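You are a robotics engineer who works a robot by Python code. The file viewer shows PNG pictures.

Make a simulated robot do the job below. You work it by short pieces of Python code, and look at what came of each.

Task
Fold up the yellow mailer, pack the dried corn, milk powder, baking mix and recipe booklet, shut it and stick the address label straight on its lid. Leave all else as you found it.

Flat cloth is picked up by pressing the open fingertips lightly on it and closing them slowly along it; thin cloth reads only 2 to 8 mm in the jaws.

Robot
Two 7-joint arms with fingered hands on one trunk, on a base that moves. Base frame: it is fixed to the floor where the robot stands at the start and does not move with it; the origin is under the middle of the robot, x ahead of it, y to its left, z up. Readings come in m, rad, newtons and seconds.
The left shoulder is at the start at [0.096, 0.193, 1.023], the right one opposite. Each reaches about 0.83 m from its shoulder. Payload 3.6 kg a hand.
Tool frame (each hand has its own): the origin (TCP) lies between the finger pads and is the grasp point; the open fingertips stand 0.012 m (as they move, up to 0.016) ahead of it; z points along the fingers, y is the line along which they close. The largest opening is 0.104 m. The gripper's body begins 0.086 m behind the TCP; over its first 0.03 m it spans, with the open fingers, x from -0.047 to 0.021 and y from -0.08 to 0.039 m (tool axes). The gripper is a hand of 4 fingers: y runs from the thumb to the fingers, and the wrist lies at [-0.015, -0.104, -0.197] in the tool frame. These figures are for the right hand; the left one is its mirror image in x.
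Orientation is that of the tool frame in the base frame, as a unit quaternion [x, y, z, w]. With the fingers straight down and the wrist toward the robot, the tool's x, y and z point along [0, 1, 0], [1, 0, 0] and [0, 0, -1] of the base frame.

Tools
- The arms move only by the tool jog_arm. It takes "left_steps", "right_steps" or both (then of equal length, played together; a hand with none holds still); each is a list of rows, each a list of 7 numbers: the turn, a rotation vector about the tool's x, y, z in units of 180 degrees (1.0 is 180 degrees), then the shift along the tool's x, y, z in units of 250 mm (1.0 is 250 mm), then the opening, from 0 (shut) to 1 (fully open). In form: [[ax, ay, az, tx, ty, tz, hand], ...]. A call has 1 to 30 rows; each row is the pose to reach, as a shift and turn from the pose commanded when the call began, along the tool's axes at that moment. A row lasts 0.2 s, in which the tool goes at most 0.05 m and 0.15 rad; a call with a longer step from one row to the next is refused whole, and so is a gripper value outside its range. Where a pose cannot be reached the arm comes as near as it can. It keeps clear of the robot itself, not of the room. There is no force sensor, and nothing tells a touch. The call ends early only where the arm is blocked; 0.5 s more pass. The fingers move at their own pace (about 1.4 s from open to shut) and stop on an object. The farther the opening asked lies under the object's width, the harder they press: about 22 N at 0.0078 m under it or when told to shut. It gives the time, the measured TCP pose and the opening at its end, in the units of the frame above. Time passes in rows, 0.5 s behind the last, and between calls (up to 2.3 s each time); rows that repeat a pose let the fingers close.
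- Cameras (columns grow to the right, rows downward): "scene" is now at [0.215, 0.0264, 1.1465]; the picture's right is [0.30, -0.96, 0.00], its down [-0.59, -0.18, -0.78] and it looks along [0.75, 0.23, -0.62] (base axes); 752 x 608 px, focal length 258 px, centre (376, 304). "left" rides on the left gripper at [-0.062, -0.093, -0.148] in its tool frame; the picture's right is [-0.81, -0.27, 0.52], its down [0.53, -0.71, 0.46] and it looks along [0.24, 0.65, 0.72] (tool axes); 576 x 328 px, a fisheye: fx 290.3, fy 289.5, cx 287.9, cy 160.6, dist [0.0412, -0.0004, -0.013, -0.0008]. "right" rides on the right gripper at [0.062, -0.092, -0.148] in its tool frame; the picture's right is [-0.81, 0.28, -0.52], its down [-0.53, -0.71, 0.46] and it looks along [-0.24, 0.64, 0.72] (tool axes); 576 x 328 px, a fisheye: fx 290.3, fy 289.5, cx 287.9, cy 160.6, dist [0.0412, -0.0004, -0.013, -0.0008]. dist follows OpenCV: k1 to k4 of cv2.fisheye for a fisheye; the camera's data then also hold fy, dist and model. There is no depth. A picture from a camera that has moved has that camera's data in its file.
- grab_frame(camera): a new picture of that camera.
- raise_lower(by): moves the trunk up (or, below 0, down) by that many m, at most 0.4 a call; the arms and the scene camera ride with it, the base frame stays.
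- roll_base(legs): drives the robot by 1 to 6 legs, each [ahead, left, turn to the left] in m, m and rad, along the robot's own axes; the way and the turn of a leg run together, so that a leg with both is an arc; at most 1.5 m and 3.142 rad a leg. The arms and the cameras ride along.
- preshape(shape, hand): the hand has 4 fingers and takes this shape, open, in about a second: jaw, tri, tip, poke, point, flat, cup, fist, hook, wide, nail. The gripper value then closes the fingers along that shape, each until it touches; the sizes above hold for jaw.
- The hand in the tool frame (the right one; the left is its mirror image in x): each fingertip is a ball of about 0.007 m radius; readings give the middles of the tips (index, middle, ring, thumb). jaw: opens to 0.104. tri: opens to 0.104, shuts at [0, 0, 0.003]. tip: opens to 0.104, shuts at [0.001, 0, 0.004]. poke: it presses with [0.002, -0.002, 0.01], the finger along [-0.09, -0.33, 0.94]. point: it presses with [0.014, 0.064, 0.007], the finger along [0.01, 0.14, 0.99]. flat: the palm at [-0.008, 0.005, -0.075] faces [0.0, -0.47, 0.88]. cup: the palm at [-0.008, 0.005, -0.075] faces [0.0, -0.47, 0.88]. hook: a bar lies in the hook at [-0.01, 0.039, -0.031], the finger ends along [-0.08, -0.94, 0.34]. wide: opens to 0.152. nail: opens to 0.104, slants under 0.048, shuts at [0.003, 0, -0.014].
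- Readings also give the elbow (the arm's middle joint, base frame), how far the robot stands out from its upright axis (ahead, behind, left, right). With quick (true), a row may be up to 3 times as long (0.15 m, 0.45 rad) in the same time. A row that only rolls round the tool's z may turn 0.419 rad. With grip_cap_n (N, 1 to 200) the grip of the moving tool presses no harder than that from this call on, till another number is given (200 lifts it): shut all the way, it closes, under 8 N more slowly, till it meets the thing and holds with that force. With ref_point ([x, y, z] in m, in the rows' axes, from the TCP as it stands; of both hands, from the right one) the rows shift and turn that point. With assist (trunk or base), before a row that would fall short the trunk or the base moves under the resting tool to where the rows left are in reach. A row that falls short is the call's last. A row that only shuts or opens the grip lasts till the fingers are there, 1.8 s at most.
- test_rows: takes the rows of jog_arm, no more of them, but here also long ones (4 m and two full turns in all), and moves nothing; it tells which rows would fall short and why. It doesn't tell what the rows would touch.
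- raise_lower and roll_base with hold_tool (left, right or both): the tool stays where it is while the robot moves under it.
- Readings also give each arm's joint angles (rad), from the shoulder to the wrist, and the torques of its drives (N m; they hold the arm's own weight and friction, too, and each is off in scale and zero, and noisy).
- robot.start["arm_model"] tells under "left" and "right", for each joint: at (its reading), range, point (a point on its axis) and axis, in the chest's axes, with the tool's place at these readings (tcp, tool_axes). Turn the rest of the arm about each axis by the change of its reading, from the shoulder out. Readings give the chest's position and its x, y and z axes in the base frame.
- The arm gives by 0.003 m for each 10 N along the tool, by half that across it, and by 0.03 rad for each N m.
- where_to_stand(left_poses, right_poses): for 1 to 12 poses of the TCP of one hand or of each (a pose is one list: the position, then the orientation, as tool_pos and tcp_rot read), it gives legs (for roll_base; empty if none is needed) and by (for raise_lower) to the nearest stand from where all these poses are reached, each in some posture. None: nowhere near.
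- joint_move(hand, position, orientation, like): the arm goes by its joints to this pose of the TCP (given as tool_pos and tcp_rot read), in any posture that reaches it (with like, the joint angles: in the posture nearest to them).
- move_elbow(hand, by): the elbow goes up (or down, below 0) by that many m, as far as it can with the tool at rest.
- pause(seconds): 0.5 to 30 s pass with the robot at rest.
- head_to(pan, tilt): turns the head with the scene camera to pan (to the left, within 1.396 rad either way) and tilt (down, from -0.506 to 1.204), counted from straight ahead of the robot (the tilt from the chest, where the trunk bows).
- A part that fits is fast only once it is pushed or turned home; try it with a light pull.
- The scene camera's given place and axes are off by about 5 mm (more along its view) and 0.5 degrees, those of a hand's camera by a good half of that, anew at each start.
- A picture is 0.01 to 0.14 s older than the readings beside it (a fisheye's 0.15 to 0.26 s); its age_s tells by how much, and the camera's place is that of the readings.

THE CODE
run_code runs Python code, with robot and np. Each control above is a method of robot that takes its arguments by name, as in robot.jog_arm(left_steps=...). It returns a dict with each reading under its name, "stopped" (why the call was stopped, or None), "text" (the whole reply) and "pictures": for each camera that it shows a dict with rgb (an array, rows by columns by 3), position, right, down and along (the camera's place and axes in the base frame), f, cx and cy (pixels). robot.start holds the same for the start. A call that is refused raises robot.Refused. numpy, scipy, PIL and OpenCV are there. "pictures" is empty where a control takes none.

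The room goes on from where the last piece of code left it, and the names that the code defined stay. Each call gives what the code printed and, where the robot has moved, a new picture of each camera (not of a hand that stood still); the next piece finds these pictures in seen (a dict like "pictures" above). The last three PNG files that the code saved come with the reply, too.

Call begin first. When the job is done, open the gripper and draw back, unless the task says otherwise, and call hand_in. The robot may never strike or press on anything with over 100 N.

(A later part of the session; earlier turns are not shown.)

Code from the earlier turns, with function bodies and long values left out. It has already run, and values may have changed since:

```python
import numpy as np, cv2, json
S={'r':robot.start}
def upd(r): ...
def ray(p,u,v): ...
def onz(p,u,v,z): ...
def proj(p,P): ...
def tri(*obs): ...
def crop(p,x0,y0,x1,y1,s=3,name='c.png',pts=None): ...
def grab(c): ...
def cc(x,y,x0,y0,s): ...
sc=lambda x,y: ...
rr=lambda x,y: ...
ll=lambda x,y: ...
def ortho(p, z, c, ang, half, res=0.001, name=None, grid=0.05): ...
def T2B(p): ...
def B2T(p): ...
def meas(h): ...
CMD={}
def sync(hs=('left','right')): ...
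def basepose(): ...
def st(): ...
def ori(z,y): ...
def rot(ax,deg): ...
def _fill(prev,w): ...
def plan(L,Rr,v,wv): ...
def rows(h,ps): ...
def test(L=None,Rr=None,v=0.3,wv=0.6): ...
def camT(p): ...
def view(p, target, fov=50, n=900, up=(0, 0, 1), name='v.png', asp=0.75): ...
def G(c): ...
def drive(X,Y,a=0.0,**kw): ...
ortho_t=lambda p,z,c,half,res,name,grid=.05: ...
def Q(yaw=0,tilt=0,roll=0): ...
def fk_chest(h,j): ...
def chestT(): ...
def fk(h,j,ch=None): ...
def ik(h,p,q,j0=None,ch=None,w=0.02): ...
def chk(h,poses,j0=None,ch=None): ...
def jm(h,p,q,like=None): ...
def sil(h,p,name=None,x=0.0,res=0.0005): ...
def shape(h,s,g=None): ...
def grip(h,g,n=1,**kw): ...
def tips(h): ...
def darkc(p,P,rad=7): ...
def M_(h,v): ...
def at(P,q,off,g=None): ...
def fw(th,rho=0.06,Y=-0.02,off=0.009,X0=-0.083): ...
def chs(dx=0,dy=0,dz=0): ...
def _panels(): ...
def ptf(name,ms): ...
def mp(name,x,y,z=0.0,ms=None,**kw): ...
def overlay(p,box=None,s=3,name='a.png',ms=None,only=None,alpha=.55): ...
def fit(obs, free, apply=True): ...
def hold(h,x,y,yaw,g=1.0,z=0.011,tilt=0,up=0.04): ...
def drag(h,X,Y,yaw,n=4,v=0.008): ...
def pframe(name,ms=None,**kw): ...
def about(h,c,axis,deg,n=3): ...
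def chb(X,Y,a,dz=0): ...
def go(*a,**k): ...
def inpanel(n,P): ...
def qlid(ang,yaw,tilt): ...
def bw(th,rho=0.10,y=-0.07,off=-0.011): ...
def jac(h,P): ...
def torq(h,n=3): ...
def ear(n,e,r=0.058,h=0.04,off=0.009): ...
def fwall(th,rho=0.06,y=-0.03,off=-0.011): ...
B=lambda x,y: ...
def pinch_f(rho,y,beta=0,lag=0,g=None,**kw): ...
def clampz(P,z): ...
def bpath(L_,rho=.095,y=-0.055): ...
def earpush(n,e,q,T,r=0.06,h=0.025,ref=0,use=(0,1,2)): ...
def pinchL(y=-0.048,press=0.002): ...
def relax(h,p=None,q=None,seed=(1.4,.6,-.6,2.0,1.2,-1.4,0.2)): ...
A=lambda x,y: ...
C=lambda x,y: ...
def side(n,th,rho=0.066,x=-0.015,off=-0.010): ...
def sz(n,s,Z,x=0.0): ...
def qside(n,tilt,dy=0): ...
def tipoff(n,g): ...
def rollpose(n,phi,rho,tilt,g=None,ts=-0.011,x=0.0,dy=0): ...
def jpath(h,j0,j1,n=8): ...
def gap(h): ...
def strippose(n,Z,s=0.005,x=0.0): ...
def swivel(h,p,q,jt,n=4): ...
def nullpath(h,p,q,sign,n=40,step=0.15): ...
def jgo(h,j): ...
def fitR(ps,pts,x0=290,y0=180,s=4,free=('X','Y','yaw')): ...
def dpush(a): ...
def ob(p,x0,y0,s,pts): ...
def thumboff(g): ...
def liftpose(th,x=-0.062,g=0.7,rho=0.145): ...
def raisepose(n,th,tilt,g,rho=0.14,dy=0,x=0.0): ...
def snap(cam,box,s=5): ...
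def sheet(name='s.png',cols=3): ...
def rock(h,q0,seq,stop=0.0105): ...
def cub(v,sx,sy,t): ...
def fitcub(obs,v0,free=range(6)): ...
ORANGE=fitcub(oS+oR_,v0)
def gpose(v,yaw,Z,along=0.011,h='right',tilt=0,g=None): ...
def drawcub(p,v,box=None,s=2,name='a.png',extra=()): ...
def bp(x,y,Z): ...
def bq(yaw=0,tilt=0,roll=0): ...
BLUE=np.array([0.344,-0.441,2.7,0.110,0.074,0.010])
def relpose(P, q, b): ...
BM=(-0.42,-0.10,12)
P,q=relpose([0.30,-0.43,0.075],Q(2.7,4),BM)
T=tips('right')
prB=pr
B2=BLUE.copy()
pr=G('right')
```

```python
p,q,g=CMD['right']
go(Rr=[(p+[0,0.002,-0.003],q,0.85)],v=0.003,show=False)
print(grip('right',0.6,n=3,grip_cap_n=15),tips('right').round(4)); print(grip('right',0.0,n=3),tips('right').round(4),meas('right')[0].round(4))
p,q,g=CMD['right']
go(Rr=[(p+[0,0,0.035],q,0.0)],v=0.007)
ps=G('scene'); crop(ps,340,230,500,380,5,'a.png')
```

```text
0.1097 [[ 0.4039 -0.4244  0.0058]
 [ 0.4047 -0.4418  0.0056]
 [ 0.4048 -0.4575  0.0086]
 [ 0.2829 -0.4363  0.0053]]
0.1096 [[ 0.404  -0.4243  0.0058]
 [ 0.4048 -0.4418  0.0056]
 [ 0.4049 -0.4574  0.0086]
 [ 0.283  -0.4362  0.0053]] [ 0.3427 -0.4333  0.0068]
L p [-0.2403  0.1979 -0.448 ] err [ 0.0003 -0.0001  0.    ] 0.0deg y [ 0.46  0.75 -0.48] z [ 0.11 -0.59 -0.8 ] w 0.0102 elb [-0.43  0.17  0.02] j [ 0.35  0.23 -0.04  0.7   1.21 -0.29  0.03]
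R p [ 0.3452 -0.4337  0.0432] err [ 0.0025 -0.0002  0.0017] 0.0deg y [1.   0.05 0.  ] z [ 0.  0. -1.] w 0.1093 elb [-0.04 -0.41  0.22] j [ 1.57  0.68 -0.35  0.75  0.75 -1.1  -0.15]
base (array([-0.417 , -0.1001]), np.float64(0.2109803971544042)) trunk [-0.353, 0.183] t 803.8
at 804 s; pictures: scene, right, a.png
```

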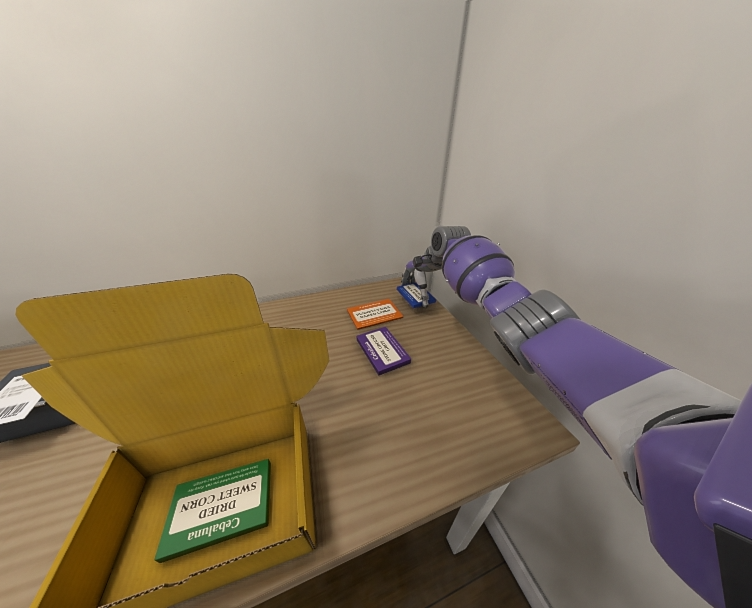

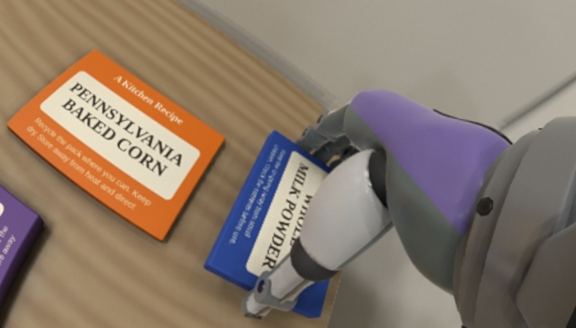

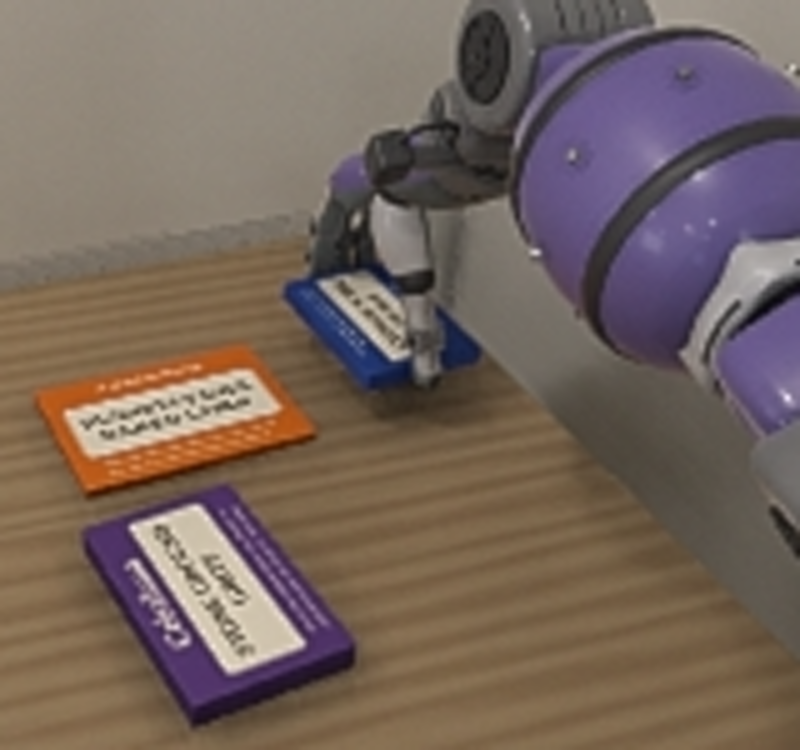

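```python
p,q,g=CMD['right']
go(Rr=[(p+[-0.03,0.01,0.03],q,0.0)],v=0.012,show=False)
drive(-0.86,0.10,np.radians(12)); CMD['right']=(CMD['right'][0],CMD['right'][1],0.0)
BP=(-0.53,0.17,3)
P,q=relpose(bp(-0.06,0.0,0.125),bq(80,0),BP); print(P.round(3))
W=[(np.array([-0.2,-0.19,0.12]),Q(35,0)),(P,q)]
chk('right',W); chk('right',[(bp(0.0,0.0,0.12),bq(90)),(bp(0.005,0.0,0.026),bq(90))],np.array([1.3,.6,-.5,1.8,1.5,-1.5,-0.7]),chb(*BP))
go(Rr=W,v=0.025,wv=0.1)
```

```text
L p [-0.6823  0.3962 -0.4493] err [0. 0. 0.] 0.0deg y [ 0.45  0.75 -0.48] z [ 0.12 -0.58 -0.8 ] w 0.0102 elb [-0.87  0.36  0.02] j [ 0.35  0.23 -0.04  0.7   1.21 -0.29  0.03]
R p [-0.1238 -0.2234  0.0708] err [0. 0. 0.] 0.0deg y [ 1.    0.05 -0.  ] z [-0. -0. -1.] w 0.11 elb [-0.51 -0.24  0.19] j [ 1.43  0.78 -0.31  1.09  0.76 -1.25  0.02]
base (array([-0.8597,  0.0994]), np.float64(0.2109803971544042)) trunk [-0.353, 0.183] t 808.4
[-0.402  0.062  0.125]
r [-0.2  -0.19  0.12] e 0.0000 0.0 j [ 1.31  0.91 -0.19  1.37  1.17 -1.47 -0.4 ] marg 0.54 elb [-0.54 -0.28  0.2 ] wr [-0.28 -0.26  0.32]
r [-0.402  0.062  0.125] e 0.0000 0.0 j [ 1.24  0.74 -0.41  2.1   1.44 -1.64 -0.35] marg 0.37 elb [-0.53 -0.23  0.15] wr [-0.39 -0.04  0.32]
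r [-0.024  0.057  0.12 ] e 0.0000 0.0 j [ 1.41  0.66 -0.53  1.76  1.51 -1.66 -0.67] marg 0.35 elb [-0.22 -0.19  0.17] wr [-0.01 -0.05  0.32]
r [-0.019  0.057  0.026] e 0.0000 0.0 j [ 1.25  0.66 -0.58  1.68  1.41 -1.5  -0.83] marg 0.50 elb [-0.25 -0.19  0.14] wr [-0.01 -0.05  0.22]
L p [-0.6825  0.3963 -0.4493] err [-0.0002  0.0001  0.    ] 0.0deg y [ 0.45  0.75 -0.48] z [ 0.12 -0.58 -0.8 ] w 0.0102 elb [-0.87  0.37  0.02] j [ 0.35  0.23 -0.04  0.7   1.21 -0.29  0.03]
R p [-0.4043  0.0614  0.1253] err [-0.0025 -0.0003  0.0003] 0.2deg y [0.07 1.   0.  ] z [-0.  0. -1.] w 0.1085 elb [-0.53 -0.23  0.15] j [ 1.24  0.73 -0.39  2.1   1.44 -1.65 -0.34]
base (array([-0.8599,  0.0995]), np.float64(0.2109803971544042)) trunk [-0.353, 0.183] t 813.1
at 813 s; pictures: scene, right, left
```

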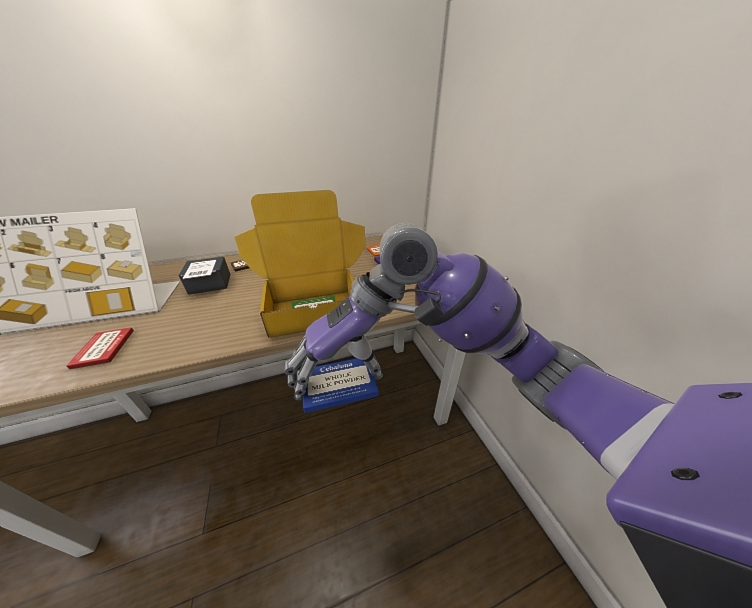

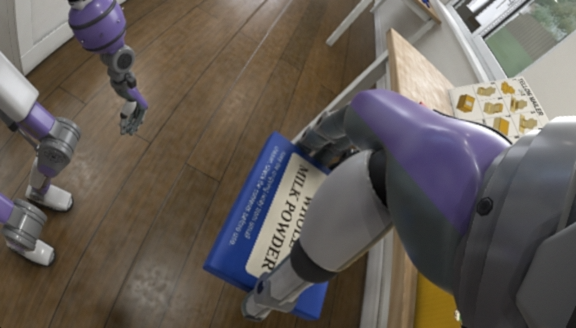

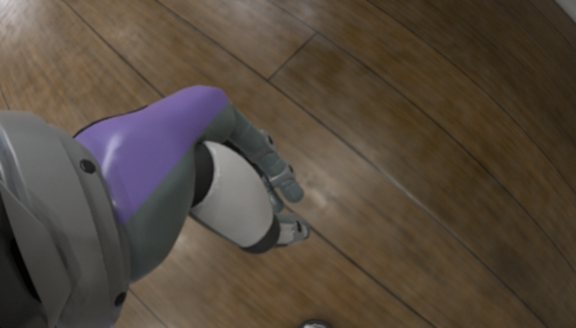

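```python
drive(-0.53,0.17,np.radians(3)); CMD['right']=(CMD['right'][0],CMD['right'][1],0.0)
r=upd(robot.head_to(pan=-0.2,tilt=0.75))
go(Rr=[(bp(-0.005,0.0,0.115),bq(88)),(bp(0.003,-0.002,0.065),bq(89))],v=0.015)
ps=G('scene'); pr=G('right'); overlay(ps,(250,180,560,440),3,'a.png'); overlay(pr,None,2,'b.png')
```

```text
L p [-0.3059  0.435  -0.4498] err [0. 0. 0.] 0.0deg y [ 0.57  0.67 -0.48] z [ 0.02 -0.59 -0.8 ] w 0.0102 elb [-0.5   0.44  0.01] j [ 0.35  0.23 -0.04  0.7   1.21 -0.29  0.03]
R p [-0.0833  0.0601  0.1265] err [0. 0. 0.] 0.0deg y [0.22 0.97 0.  ] z [-0.  0. -1.] w 0.1012 elb [-0.26 -0.2   0.15] j [ 1.24  0.73 -0.39  2.1   1.44 -1.65 -0.34]
base (array([-0.529 ,  0.1655]), np.float64(0.05398039715440428)) trunk [-0.353, 0.183] t 816.1
L p [-0.3059  0.435  -0.4497] err [0.     0.     0.0001] 0.0deg y [ 0.57  0.67 -0.48] z [ 0.02 -0.59 -0.8 ] w 0.0102 elb [-0.5   0.44  0.01] j [ 0.35  0.23 -0.04  0.7   1.21 -0.29  0.03]
R p [-0.0227  0.0567  0.0652] err [-0.0017  0.0014  0.0002] 0.1deg y [0.07 1.   0.  ] z [ 0.  0. -1.] w 0.101 elb [-0.24 -0.19  0.14] j [ 1.27  0.64 -0.49  1.74  1.41 -1.6  -0.75]
base (array([-0.529 ,  0.1655]), np.float64(0.05398039715440428)) trunk [-0.353, 0.183] t 819.5
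at 819 s; pictures: scene, right, left, a.png, b.png
```

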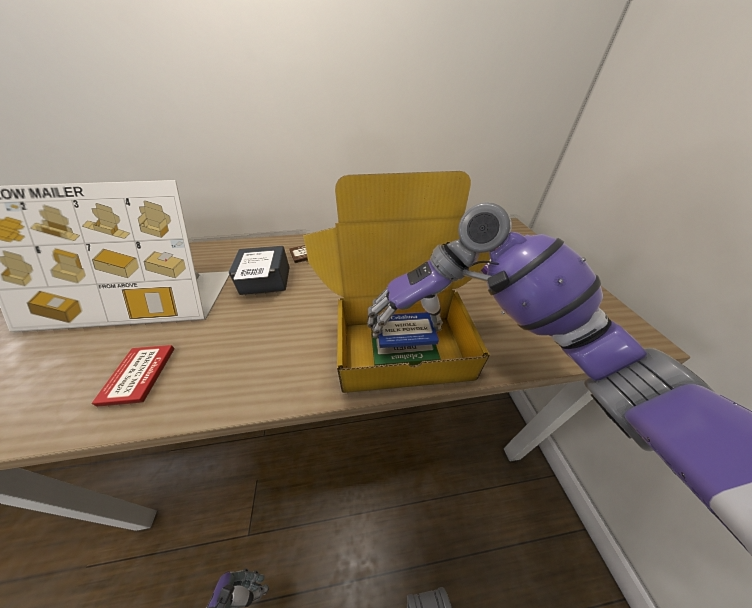

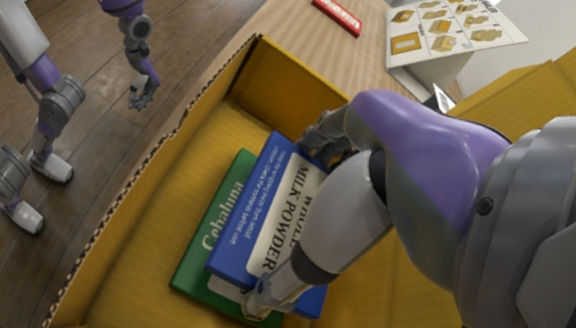

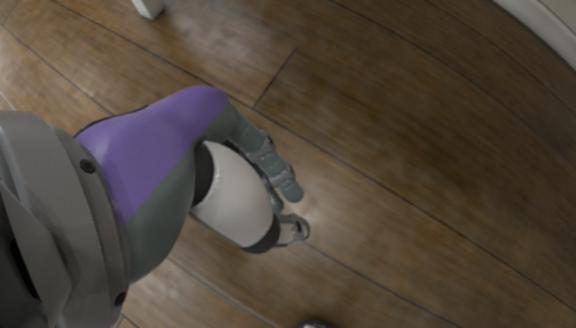

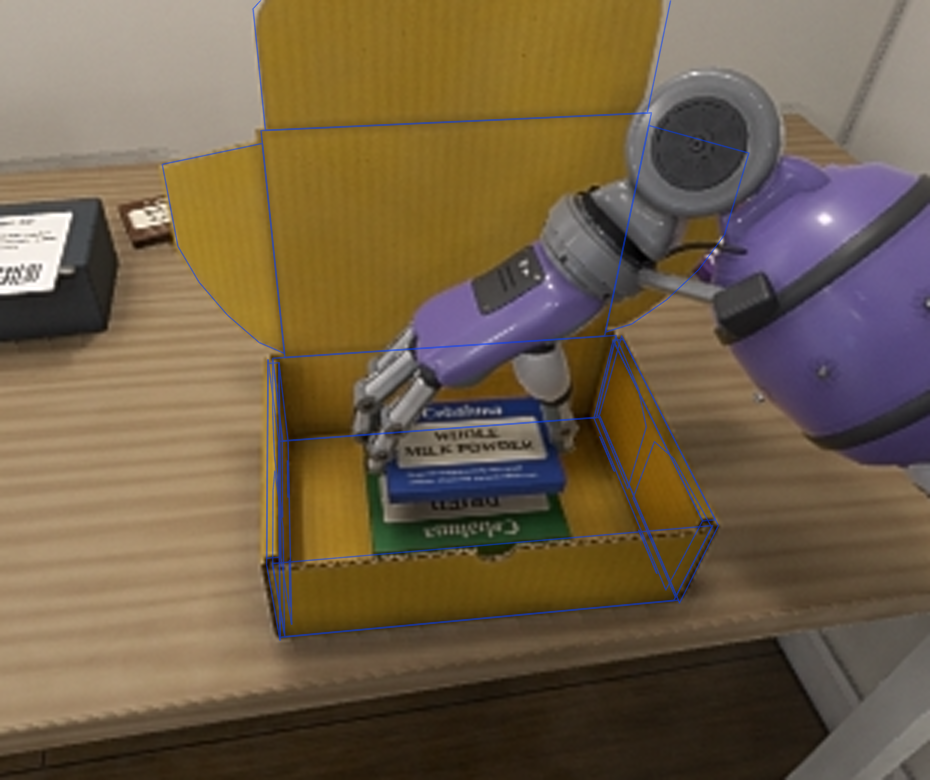

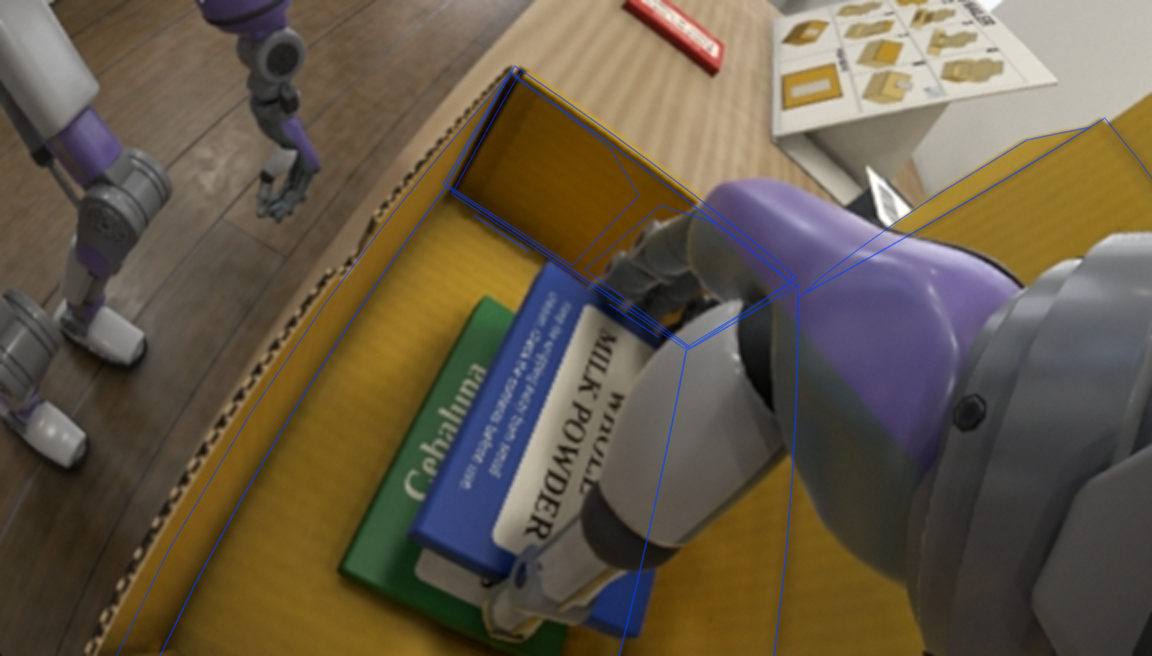

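```python
go(Rr=[(bp(0.005,-0.002,0.035),bq(89))],v=0.01,show=False)
go(Rr=[(bp(0.005,-0.002,0.026),bq(89))],v=0.003)
print(grip('right',0.9,n=3))
go(Rr=[(bp(0.003,-0.002,0.07),bq(89)),(bp(-0.005,-0.002,0.12),bq(88)),(bp(-0.05,-0.04,0.14),bq(70,3))],v=0.015,show=False)
ps=G('scene'); crop(ps,320,280,520,420,5,'a.png'); crop(ps,70,320,200,420,7,'b.png')
```

```text
L p [-0.3059  0.4349 -0.4497] err [-0.0001 -0.0001  0.0001] 0.0deg y [ 0.57  0.67 -0.48] z [ 0.02 -0.59 -0.8 ] w 0.0102 elb [-0.5   0.44  0.01] j [ 0.35  0.23 -0.04  0.7   1.21 -0.29  0.03]
R p [-0.0186  0.0568  0.0278] err [0.0004 0.0016 0.0018] 0.4deg y [0.06 1.   0.01] z [ 0.    0.01 -1.  ] w 0.103 elb [-0.25 -0.18  0.13] j [ 1.21  0.63 -0.51  1.7   1.37 -1.54 -0.83]
base (array([-0.529 ,  0.1655]), np.float64(0.05398039715440428)) trunk [-0.353, 0.183] t 821.5
0.1381
at 826 s; pictures: scene, right, a.png, b.png
```

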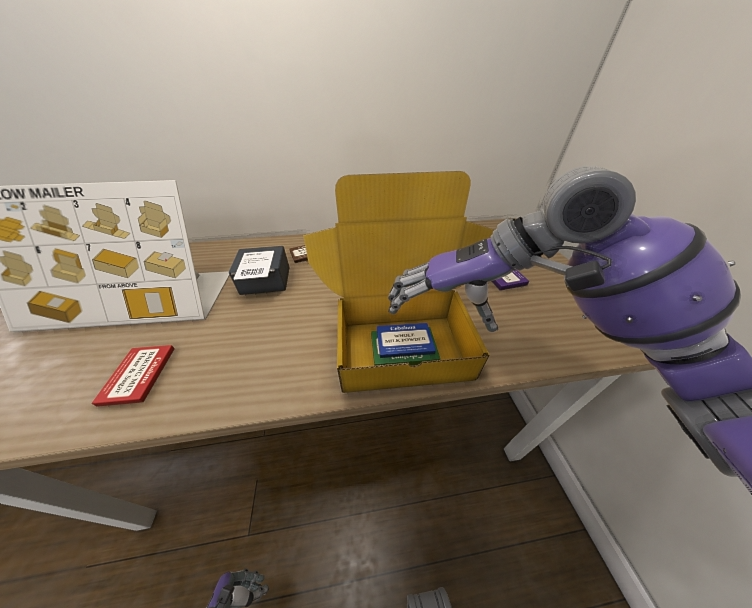

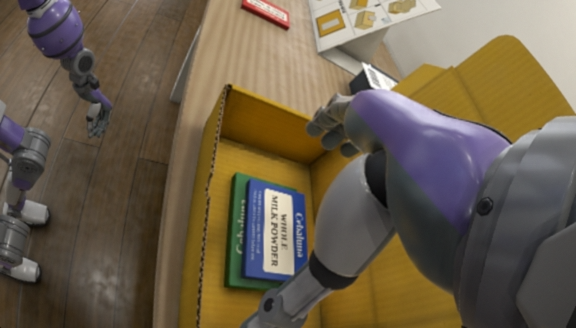

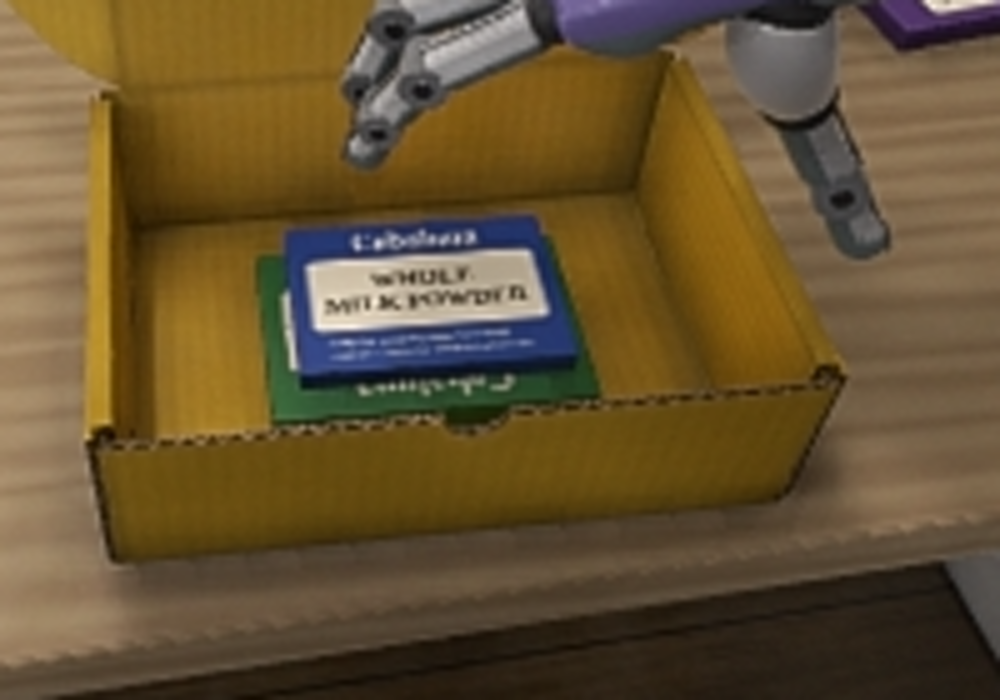

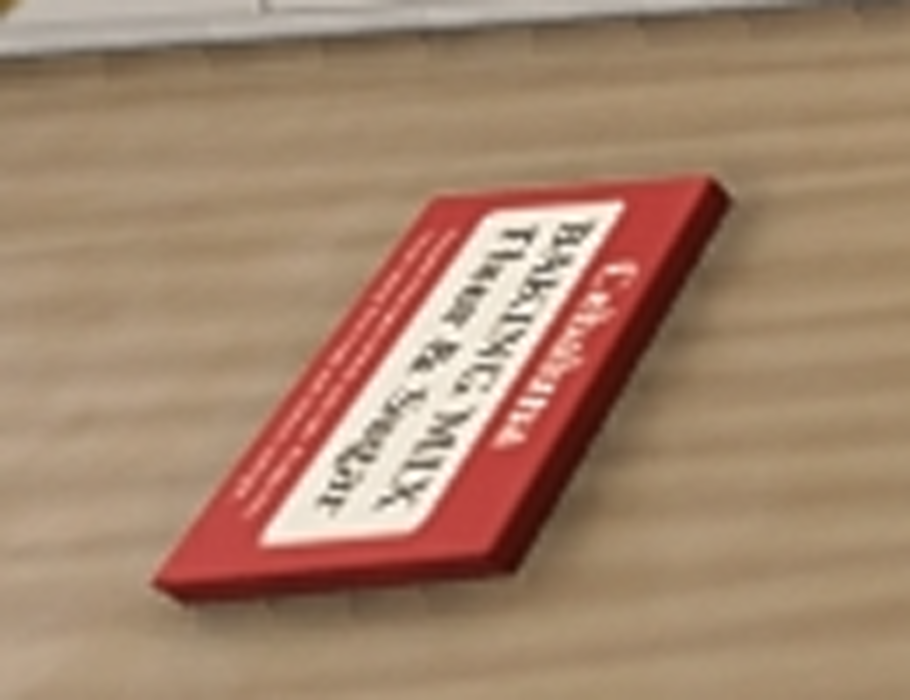

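```python
rS=ob(ps,70,320,7,[(436,194,1,1,1),(711,174,1,-1,1),(488,554,-1,-1,1),(151,584,-1,1,1),(183,604,-1,1,0),(514,573,-1,-1,0),(735,198,1,-1,0)])
RED=fitcub(rS,[0,0.575,0,0.13,0.09,0.012])
shape('right','jaw')
drive(-0.53,0.69,np.radians(3))
go(Rr=[gpose(RED,90+RED[2],0.10,g=1.0),gpose(RED,90+RED[2],0.05,g=1.0)],v=0.025)
pr=G('right'); ps=G('scene'); T=tips('right'); Td=T.copy(); Td[:,2]=0.007
drawcub(pr,RED,None,2,'a.png',list(T)+list(Td))
```

```text
[ 0.      0.5749 -2.7501  0.1194  0.0779  0.011 ] rms 0.17
L p [-0.3129  0.9574 -0.4491] err [0. 0. 0.] 0.0deg y [ 0.56  0.67 -0.48] z [ 0.03 -0.6  -0.8 ] w 0.0102 elb [-0.5   0.95  0.02] j [ 0.35  0.23 -0.04  0.7   1.21 -0.29  0.03]
R p [-0.0763  0.5458  0.1398] err [0. 0. 0.] 0.0deg y [0.37 0.93 0.05] z [ 0.02  0.05 -1.  ] w 0.1015 elb [-0.29  0.28  0.16] j [ 1.15  0.84 -0.26  2.13  1.46 -1.58 -0.28]
base (array([-0.5322,  0.6872]), np.float64(0.06598039715440429)) trunk [-0.353, 0.183] t 832.5
L p [-0.3129  0.9576 -0.4492] err [ 0.0001  0.0002 -0.0001] 0.0deg y [ 0.56  0.67 -0.48] z [ 0.03 -0.6  -0.8 ] w 0.0102 elb [-0.5   0.95  0.02] j [ 0.35  0.23 -0.04  0.7   1.21 -0.29  0.03]
R p [-0.0065  0.574   0.0506] err [-0.001  -0.0012  0.0006] 0.3deg y [ 0.05  1.   -0.  ] z [ 0. -0. -1.] w 0.1015 elb [-0.24  0.35  0.15] j [ 1.29  0.62 -0.52  1.65  1.4  -1.59 -0.83]
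base (array([-0.5322,  0.6873]), np.float64(0.06598039715440429)) trunk [-0.353, 0.183] t 834.3
at 834 s; pictures: scene, right, left, a.png
```

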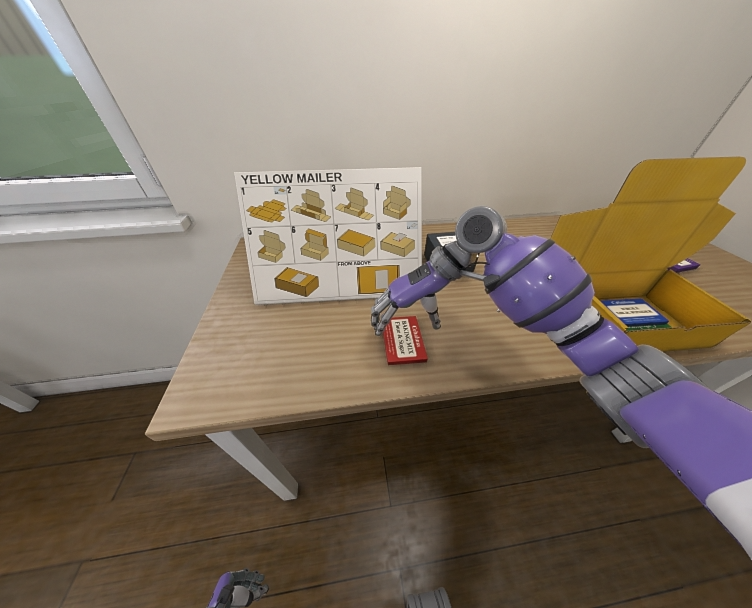

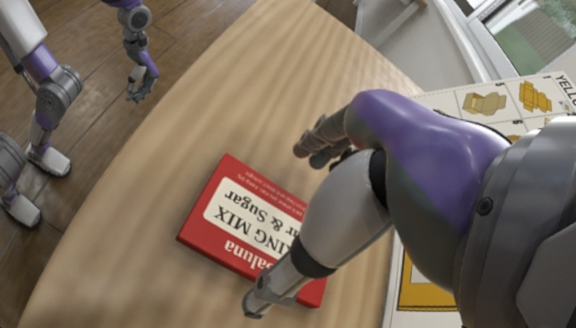

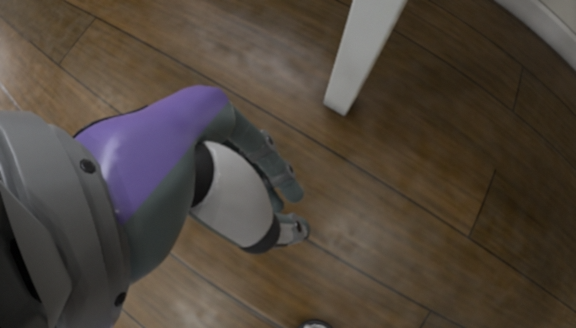

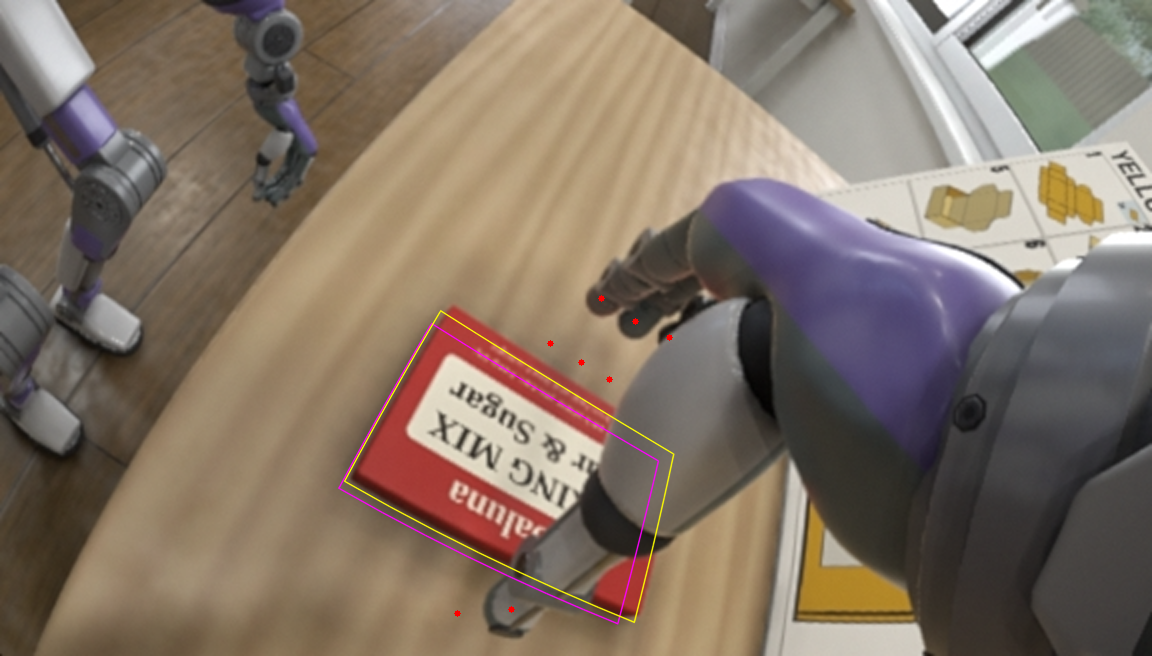

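```python
RED[1]+=0.005; RED[0]+=0.001
go(Rr=[gpose(RED,90+RED[2],0.025,g=0.97),gpose(RED,90+RED[2],0.0105,g=0.97)],v=0.008,show=False)
print(tips('right').round(4))
print(grip('right',0.55,n=4,grip_cap_n=15)); print(grip('right',0.0,n=3)); print(tips('right').round(4),meas('right')[0].round(4))
go(Rr=[gpose(RED,90+RED[2],0.05,g=0.0)],v=0.008)
ps=G('scene'); crop(ps,225,160,470,380,4,'a.png')
```

```text
[[-0.0075  0.6372  0.0064]
 [ 0.0091  0.639   0.0058]
 [ 0.0246  0.6381  0.0095]
 [-0.0076  0.5233  0.0084]]
0.0734
0.0734
[[-0.0096  0.6278  0.0062]
 [ 0.0082  0.6272  0.0058]
 [ 0.0246  0.6252  0.0101]
 [-0.0093  0.538   0.0078]] [-0.0055  0.5808  0.0104]
L p [-0.313   0.9576 -0.4492] err [-0.      0.0001 -0.0001] 0.0deg y [ 0.56  0.67 -0.48] z [ 0.03 -0.6  -0.8 ] w 0.0102 elb [-0.5   0.95  0.02] j [ 0.35  0.23 -0.04  0.7   1.21 -0.29  0.03]
R p [-0.0066  0.5796  0.0509] err [-0.0021 -0.0006  0.0009] 0.4deg y [ 0.05  1.   -0.  ] z [ 0. -0. -1.] w 0.0731 elb [-0.23  0.35  0.14] j [ 1.29  0.61 -0.52  1.65  1.39 -1.58 -0.82]
base (array([-0.5322,  0.6873]), np.float64(0.06598039715440429)) trunk [-0.353, 0.183] t 839.6
at 840 s; pictures: scene, right, a.png
```

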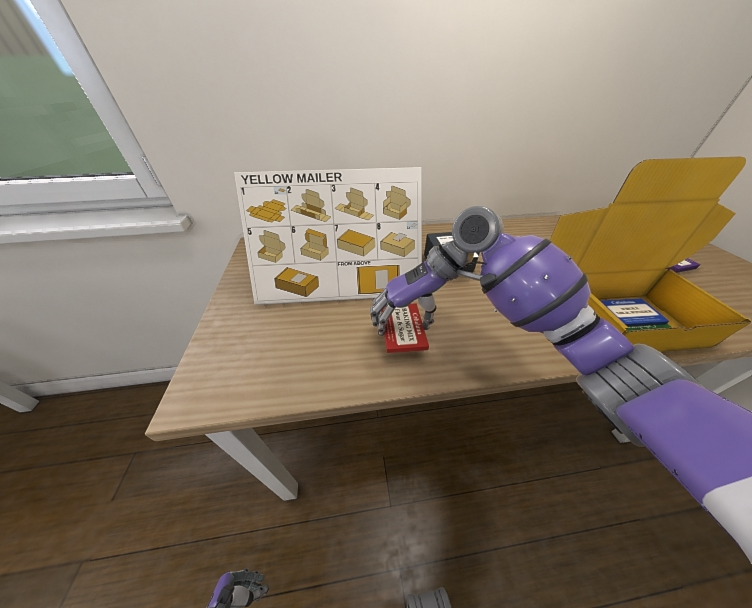

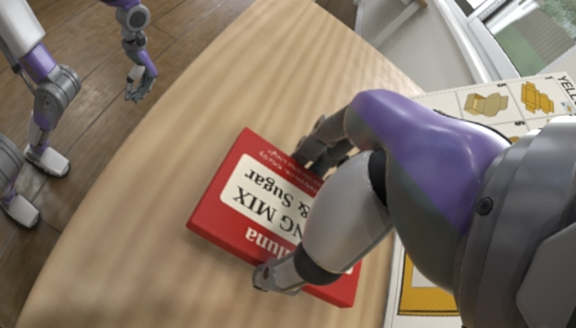

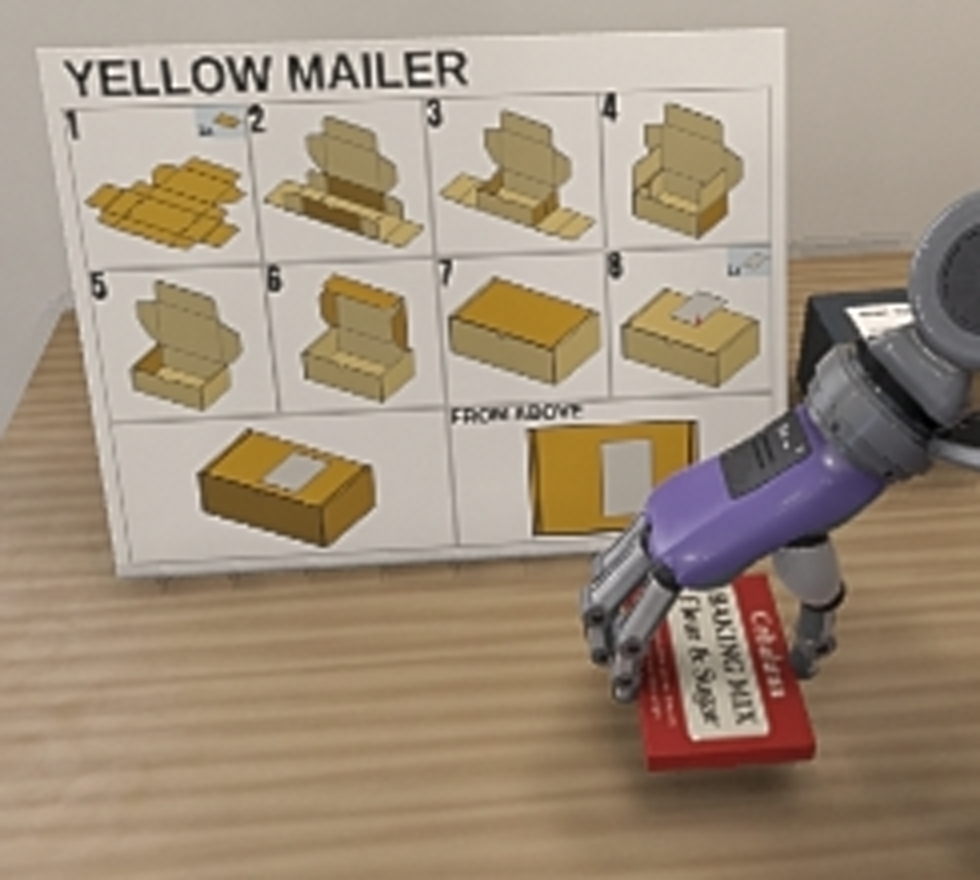

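```python
BP=(-0.54,0.17,-5)
P,q=relpose(bp(-0.045,0.005,0.125),bq(0,7),BP); print(P.round(3))
W=[(np.array([-0.02,0.59,0.10]),Q(60,2)),(P,q)]; chk('right',W)
go(Rr=W,v=0.02,wv=0.1,show=False)
drive(-0.55,0.6,np.radians(-5)); drive(BP[0],BP[1],np.radians(BP[2])); CMD['right']=(CMD['right'][0],CMD['right'][1],0.0)
go(Rr=[(bp(0.0,0.005,0.115),bq(0,5)),(bp(0.006,0.005,0.07),bq(0,0))],v=0.012)
ps=G('scene'); pr=G('right'); overlay(ps,(250,180,560,440),3,'a.png'); overlay(pr,None,2,'b.png')
```

```text
[-0.05   0.655  0.125]
r [-0.02  0.59  0.1 ] e 0.0000 0.0 j [ 1.21  0.64 -0.4   1.97  1.17 -1.56 -0.22] marg 0.45 elb [-0.25  0.34  0.13] wr [-0.06  0.49  0.29]
r [-0.05   0.655  0.125] e 0.0000 0.0 j [ 1.28  0.38 -0.72  2.32  0.31 -2.    0.87] marg 0.01 elb [-0.22  0.42  0.11] wr [-0.18  0.63  0.31]
L p [-0.2923  0.8339 -0.4487] err [0. 0. 0.] 0.0deg y [ 0.66  0.58 -0.48] z [-0.06 -0.59 -0.8 ] w 0.0102 elb [-0.48  0.86  0.01] j [ 0.35  0.23 -0.04  0.7   1.21 -0.29  0.03]
R p [-0.0794  0.4968  0.1247] err [0. 0. 0.] 0.0deg y [ 0.99 -0.05  0.12] z [ 0.12 -0.01 -0.99] w 0.0729 elb [-0.28  0.29  0.11] j [ 1.28  0.37 -0.72  2.32  0.29 -2.    0.87]
base (array([-0.5472,  0.597 ]), np.float64(-0.08201960284559573)) trunk [-0.353, 0.183] t 845.4
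L p [-0.2884  0.4085 -0.4481] err [0. 0. 0.] 0.0deg y [ 0.66  0.58 -0.48] z [-0.06 -0.59 -0.8 ] w 0.0102 elb [-0.47  0.43  0.01] j [ 0.35  0.23 -0.04  0.7   1.21 -0.29  0.03]
R p [-0.0748  0.0709  0.1246] err [0. 0. 0.] 0.0deg y [ 0.99 -0.05  0.12] z [ 0.12 -0.01 -0.99] w 0.0729 elb [-0.28 -0.14  0.11] j [ 1.28  0.37 -0.72  2.32  0.29 -2.    0.87]
base (array([-0.5437,  0.1748]), np.float64(-0.08301960284559573)) trunk [-0.353, 0.183] t 849.8
L p [-0.2883  0.4081 -0.448 ] err [ 0.0001 -0.0003  0.0001] 0.0deg y [ 0.66  0.58 -0.48] z [-0.06 -0.59 -0.8 ] w 0.0102 elb [-0.47  0.43  0.01] j [ 0.35  0.23 -0.04  0.7   1.21 -0.29  0.03]
R p [-0.0179  0.0613  0.0719] err [-0.0002 -0.0009  0.0019] 0.5deg y [ 1.   -0.05  0.01] z [ 0.01  0.   -1.  ] w 0.0728 elb [-0.28 -0.13  0.11] j [ 1.26  0.35 -0.7   2.01  0.34 -1.8   0.77]
base (array([-0.5438,  0.1746]), np.float64(-0.08301960284559573)) trunk [-0.353, 0.183] t 852.1
at 852 s; pictures: scene, right, left, a.png, b.png
```

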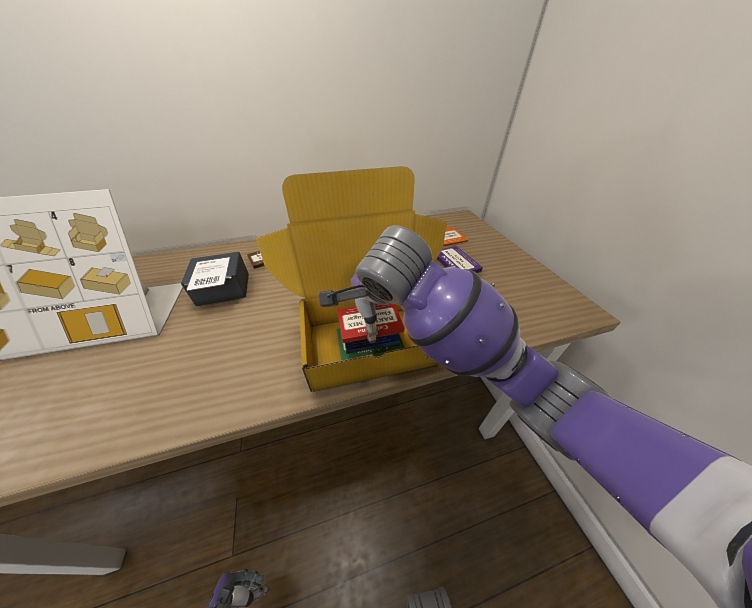

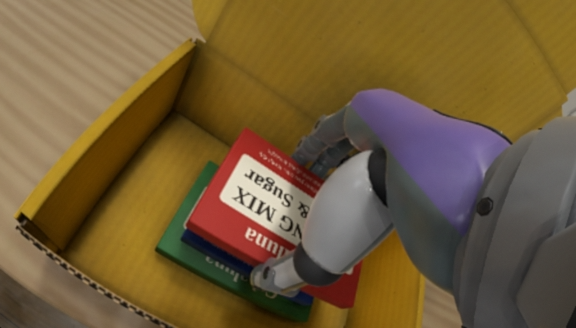

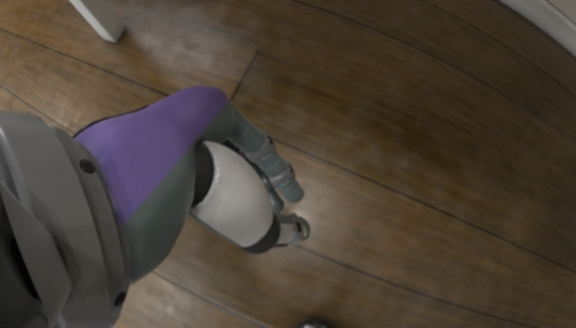

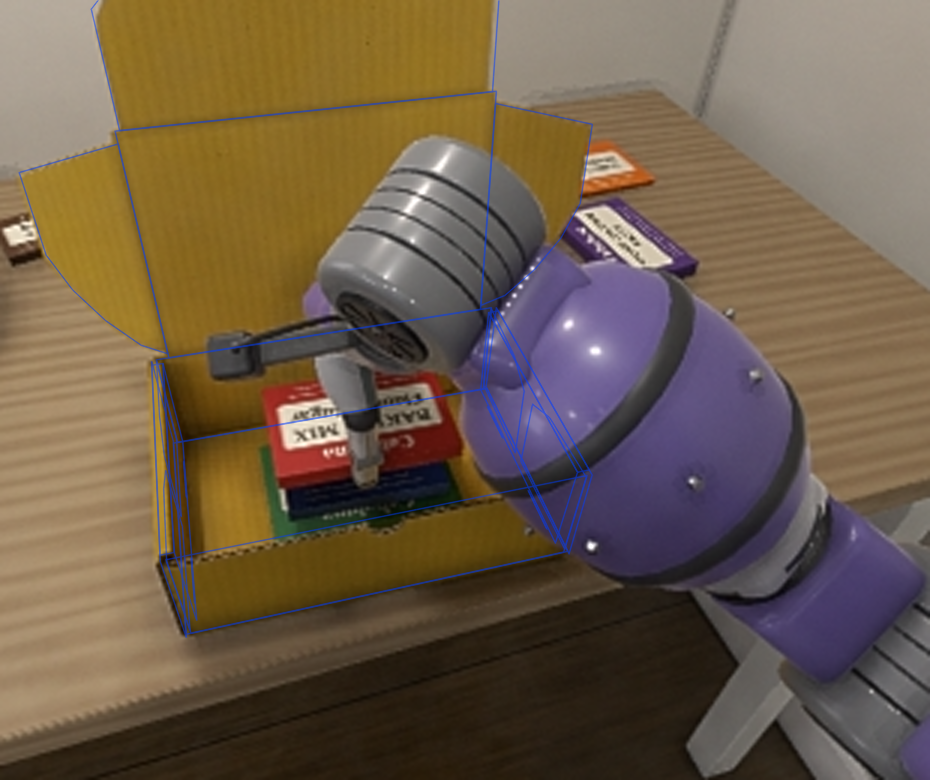

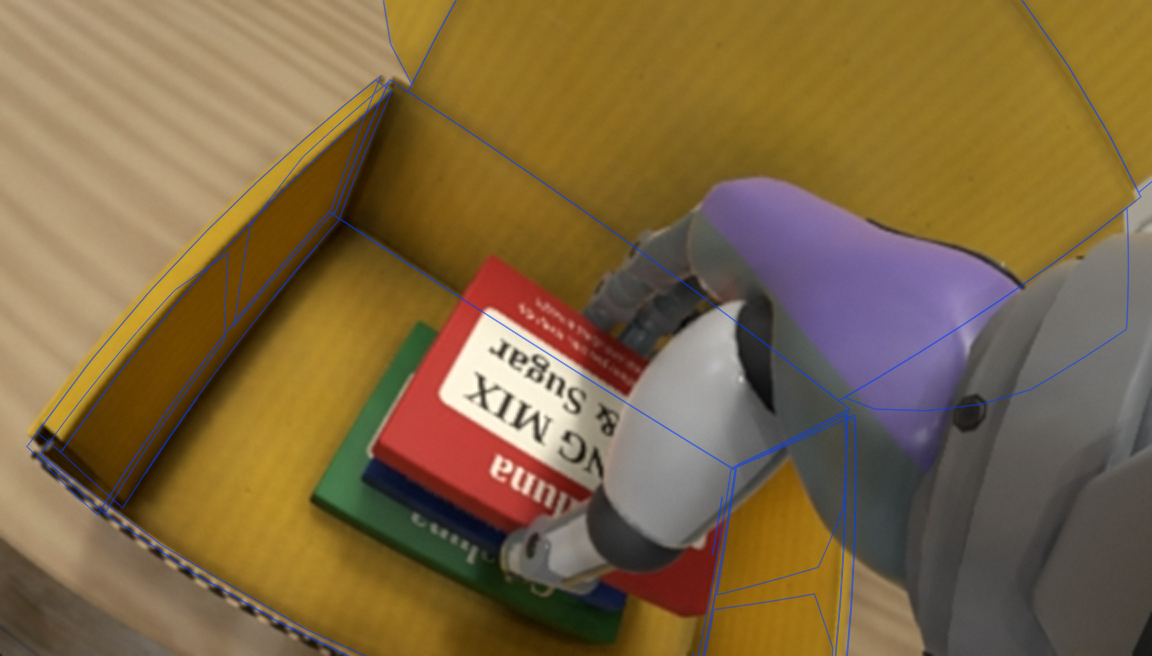

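```python
go(Rr=[(bp(0.008,0.005,0.047),bq(0,0))],v=0.008,show=False)
go(Rr=[(bp(0.008,0.005,0.038),bq(0,0))],v=0.003)
print(grip('right',0.9,n=3))
go(Rr=[(bp(0.004,0.005,0.075),bq(0,0)),(bp(-0.005,0.005,0.115),bq(0,6)),(bp(-0.035,-0.05,0.135),bq(0,10))],v=0.015,show=False)
pr=G('right'); ps=G('scene'); crop(ps,280,260,480,410,5,'a.png')
oB=ob(prB,45,50,6,[(483,60,1,1,1),(1136,502,1,-1,1),(862,950,-1,-1,1),(63,404,-1,1,1),(853,972,-1,-1,0),(64,424,-1,1,0)])
ORANGE=fitcub(oB,ORANGE)
```

```text
L p [-0.2885  0.4082 -0.4479] err [-0.0001 -0.0003  0.0002] 0.0deg y [ 0.66  0.58 -0.48] z [-0.06 -0.59 -0.8 ] w 0.0102 elb [-0.47  0.43  0.01] j [ 0.35  0.23 -0.04  0.7   1.21 -0.29  0.03]
R p [-0.0155  0.0629  0.0416] err [0.0001 0.0009 0.0036] 0.2deg y [ 1.   -0.05  0.  ] z [ 0.  0. -1.] w 0.0751 elb [-0.29 -0.13  0.1 ] j [ 1.21  0.36 -0.71  1.97  0.3  -1.71  0.77]
base (array([-0.5438,  0.1746]), np.float64(-0.08301960284559573)) trunk [-0.353, 0.183] t 854.1
0.0944
[ 0.3463 -0.3086  1.9381  0.0983  0.1375  0.0055] rms 0.35
at 858 s; pictures: scene, right, a.png
```

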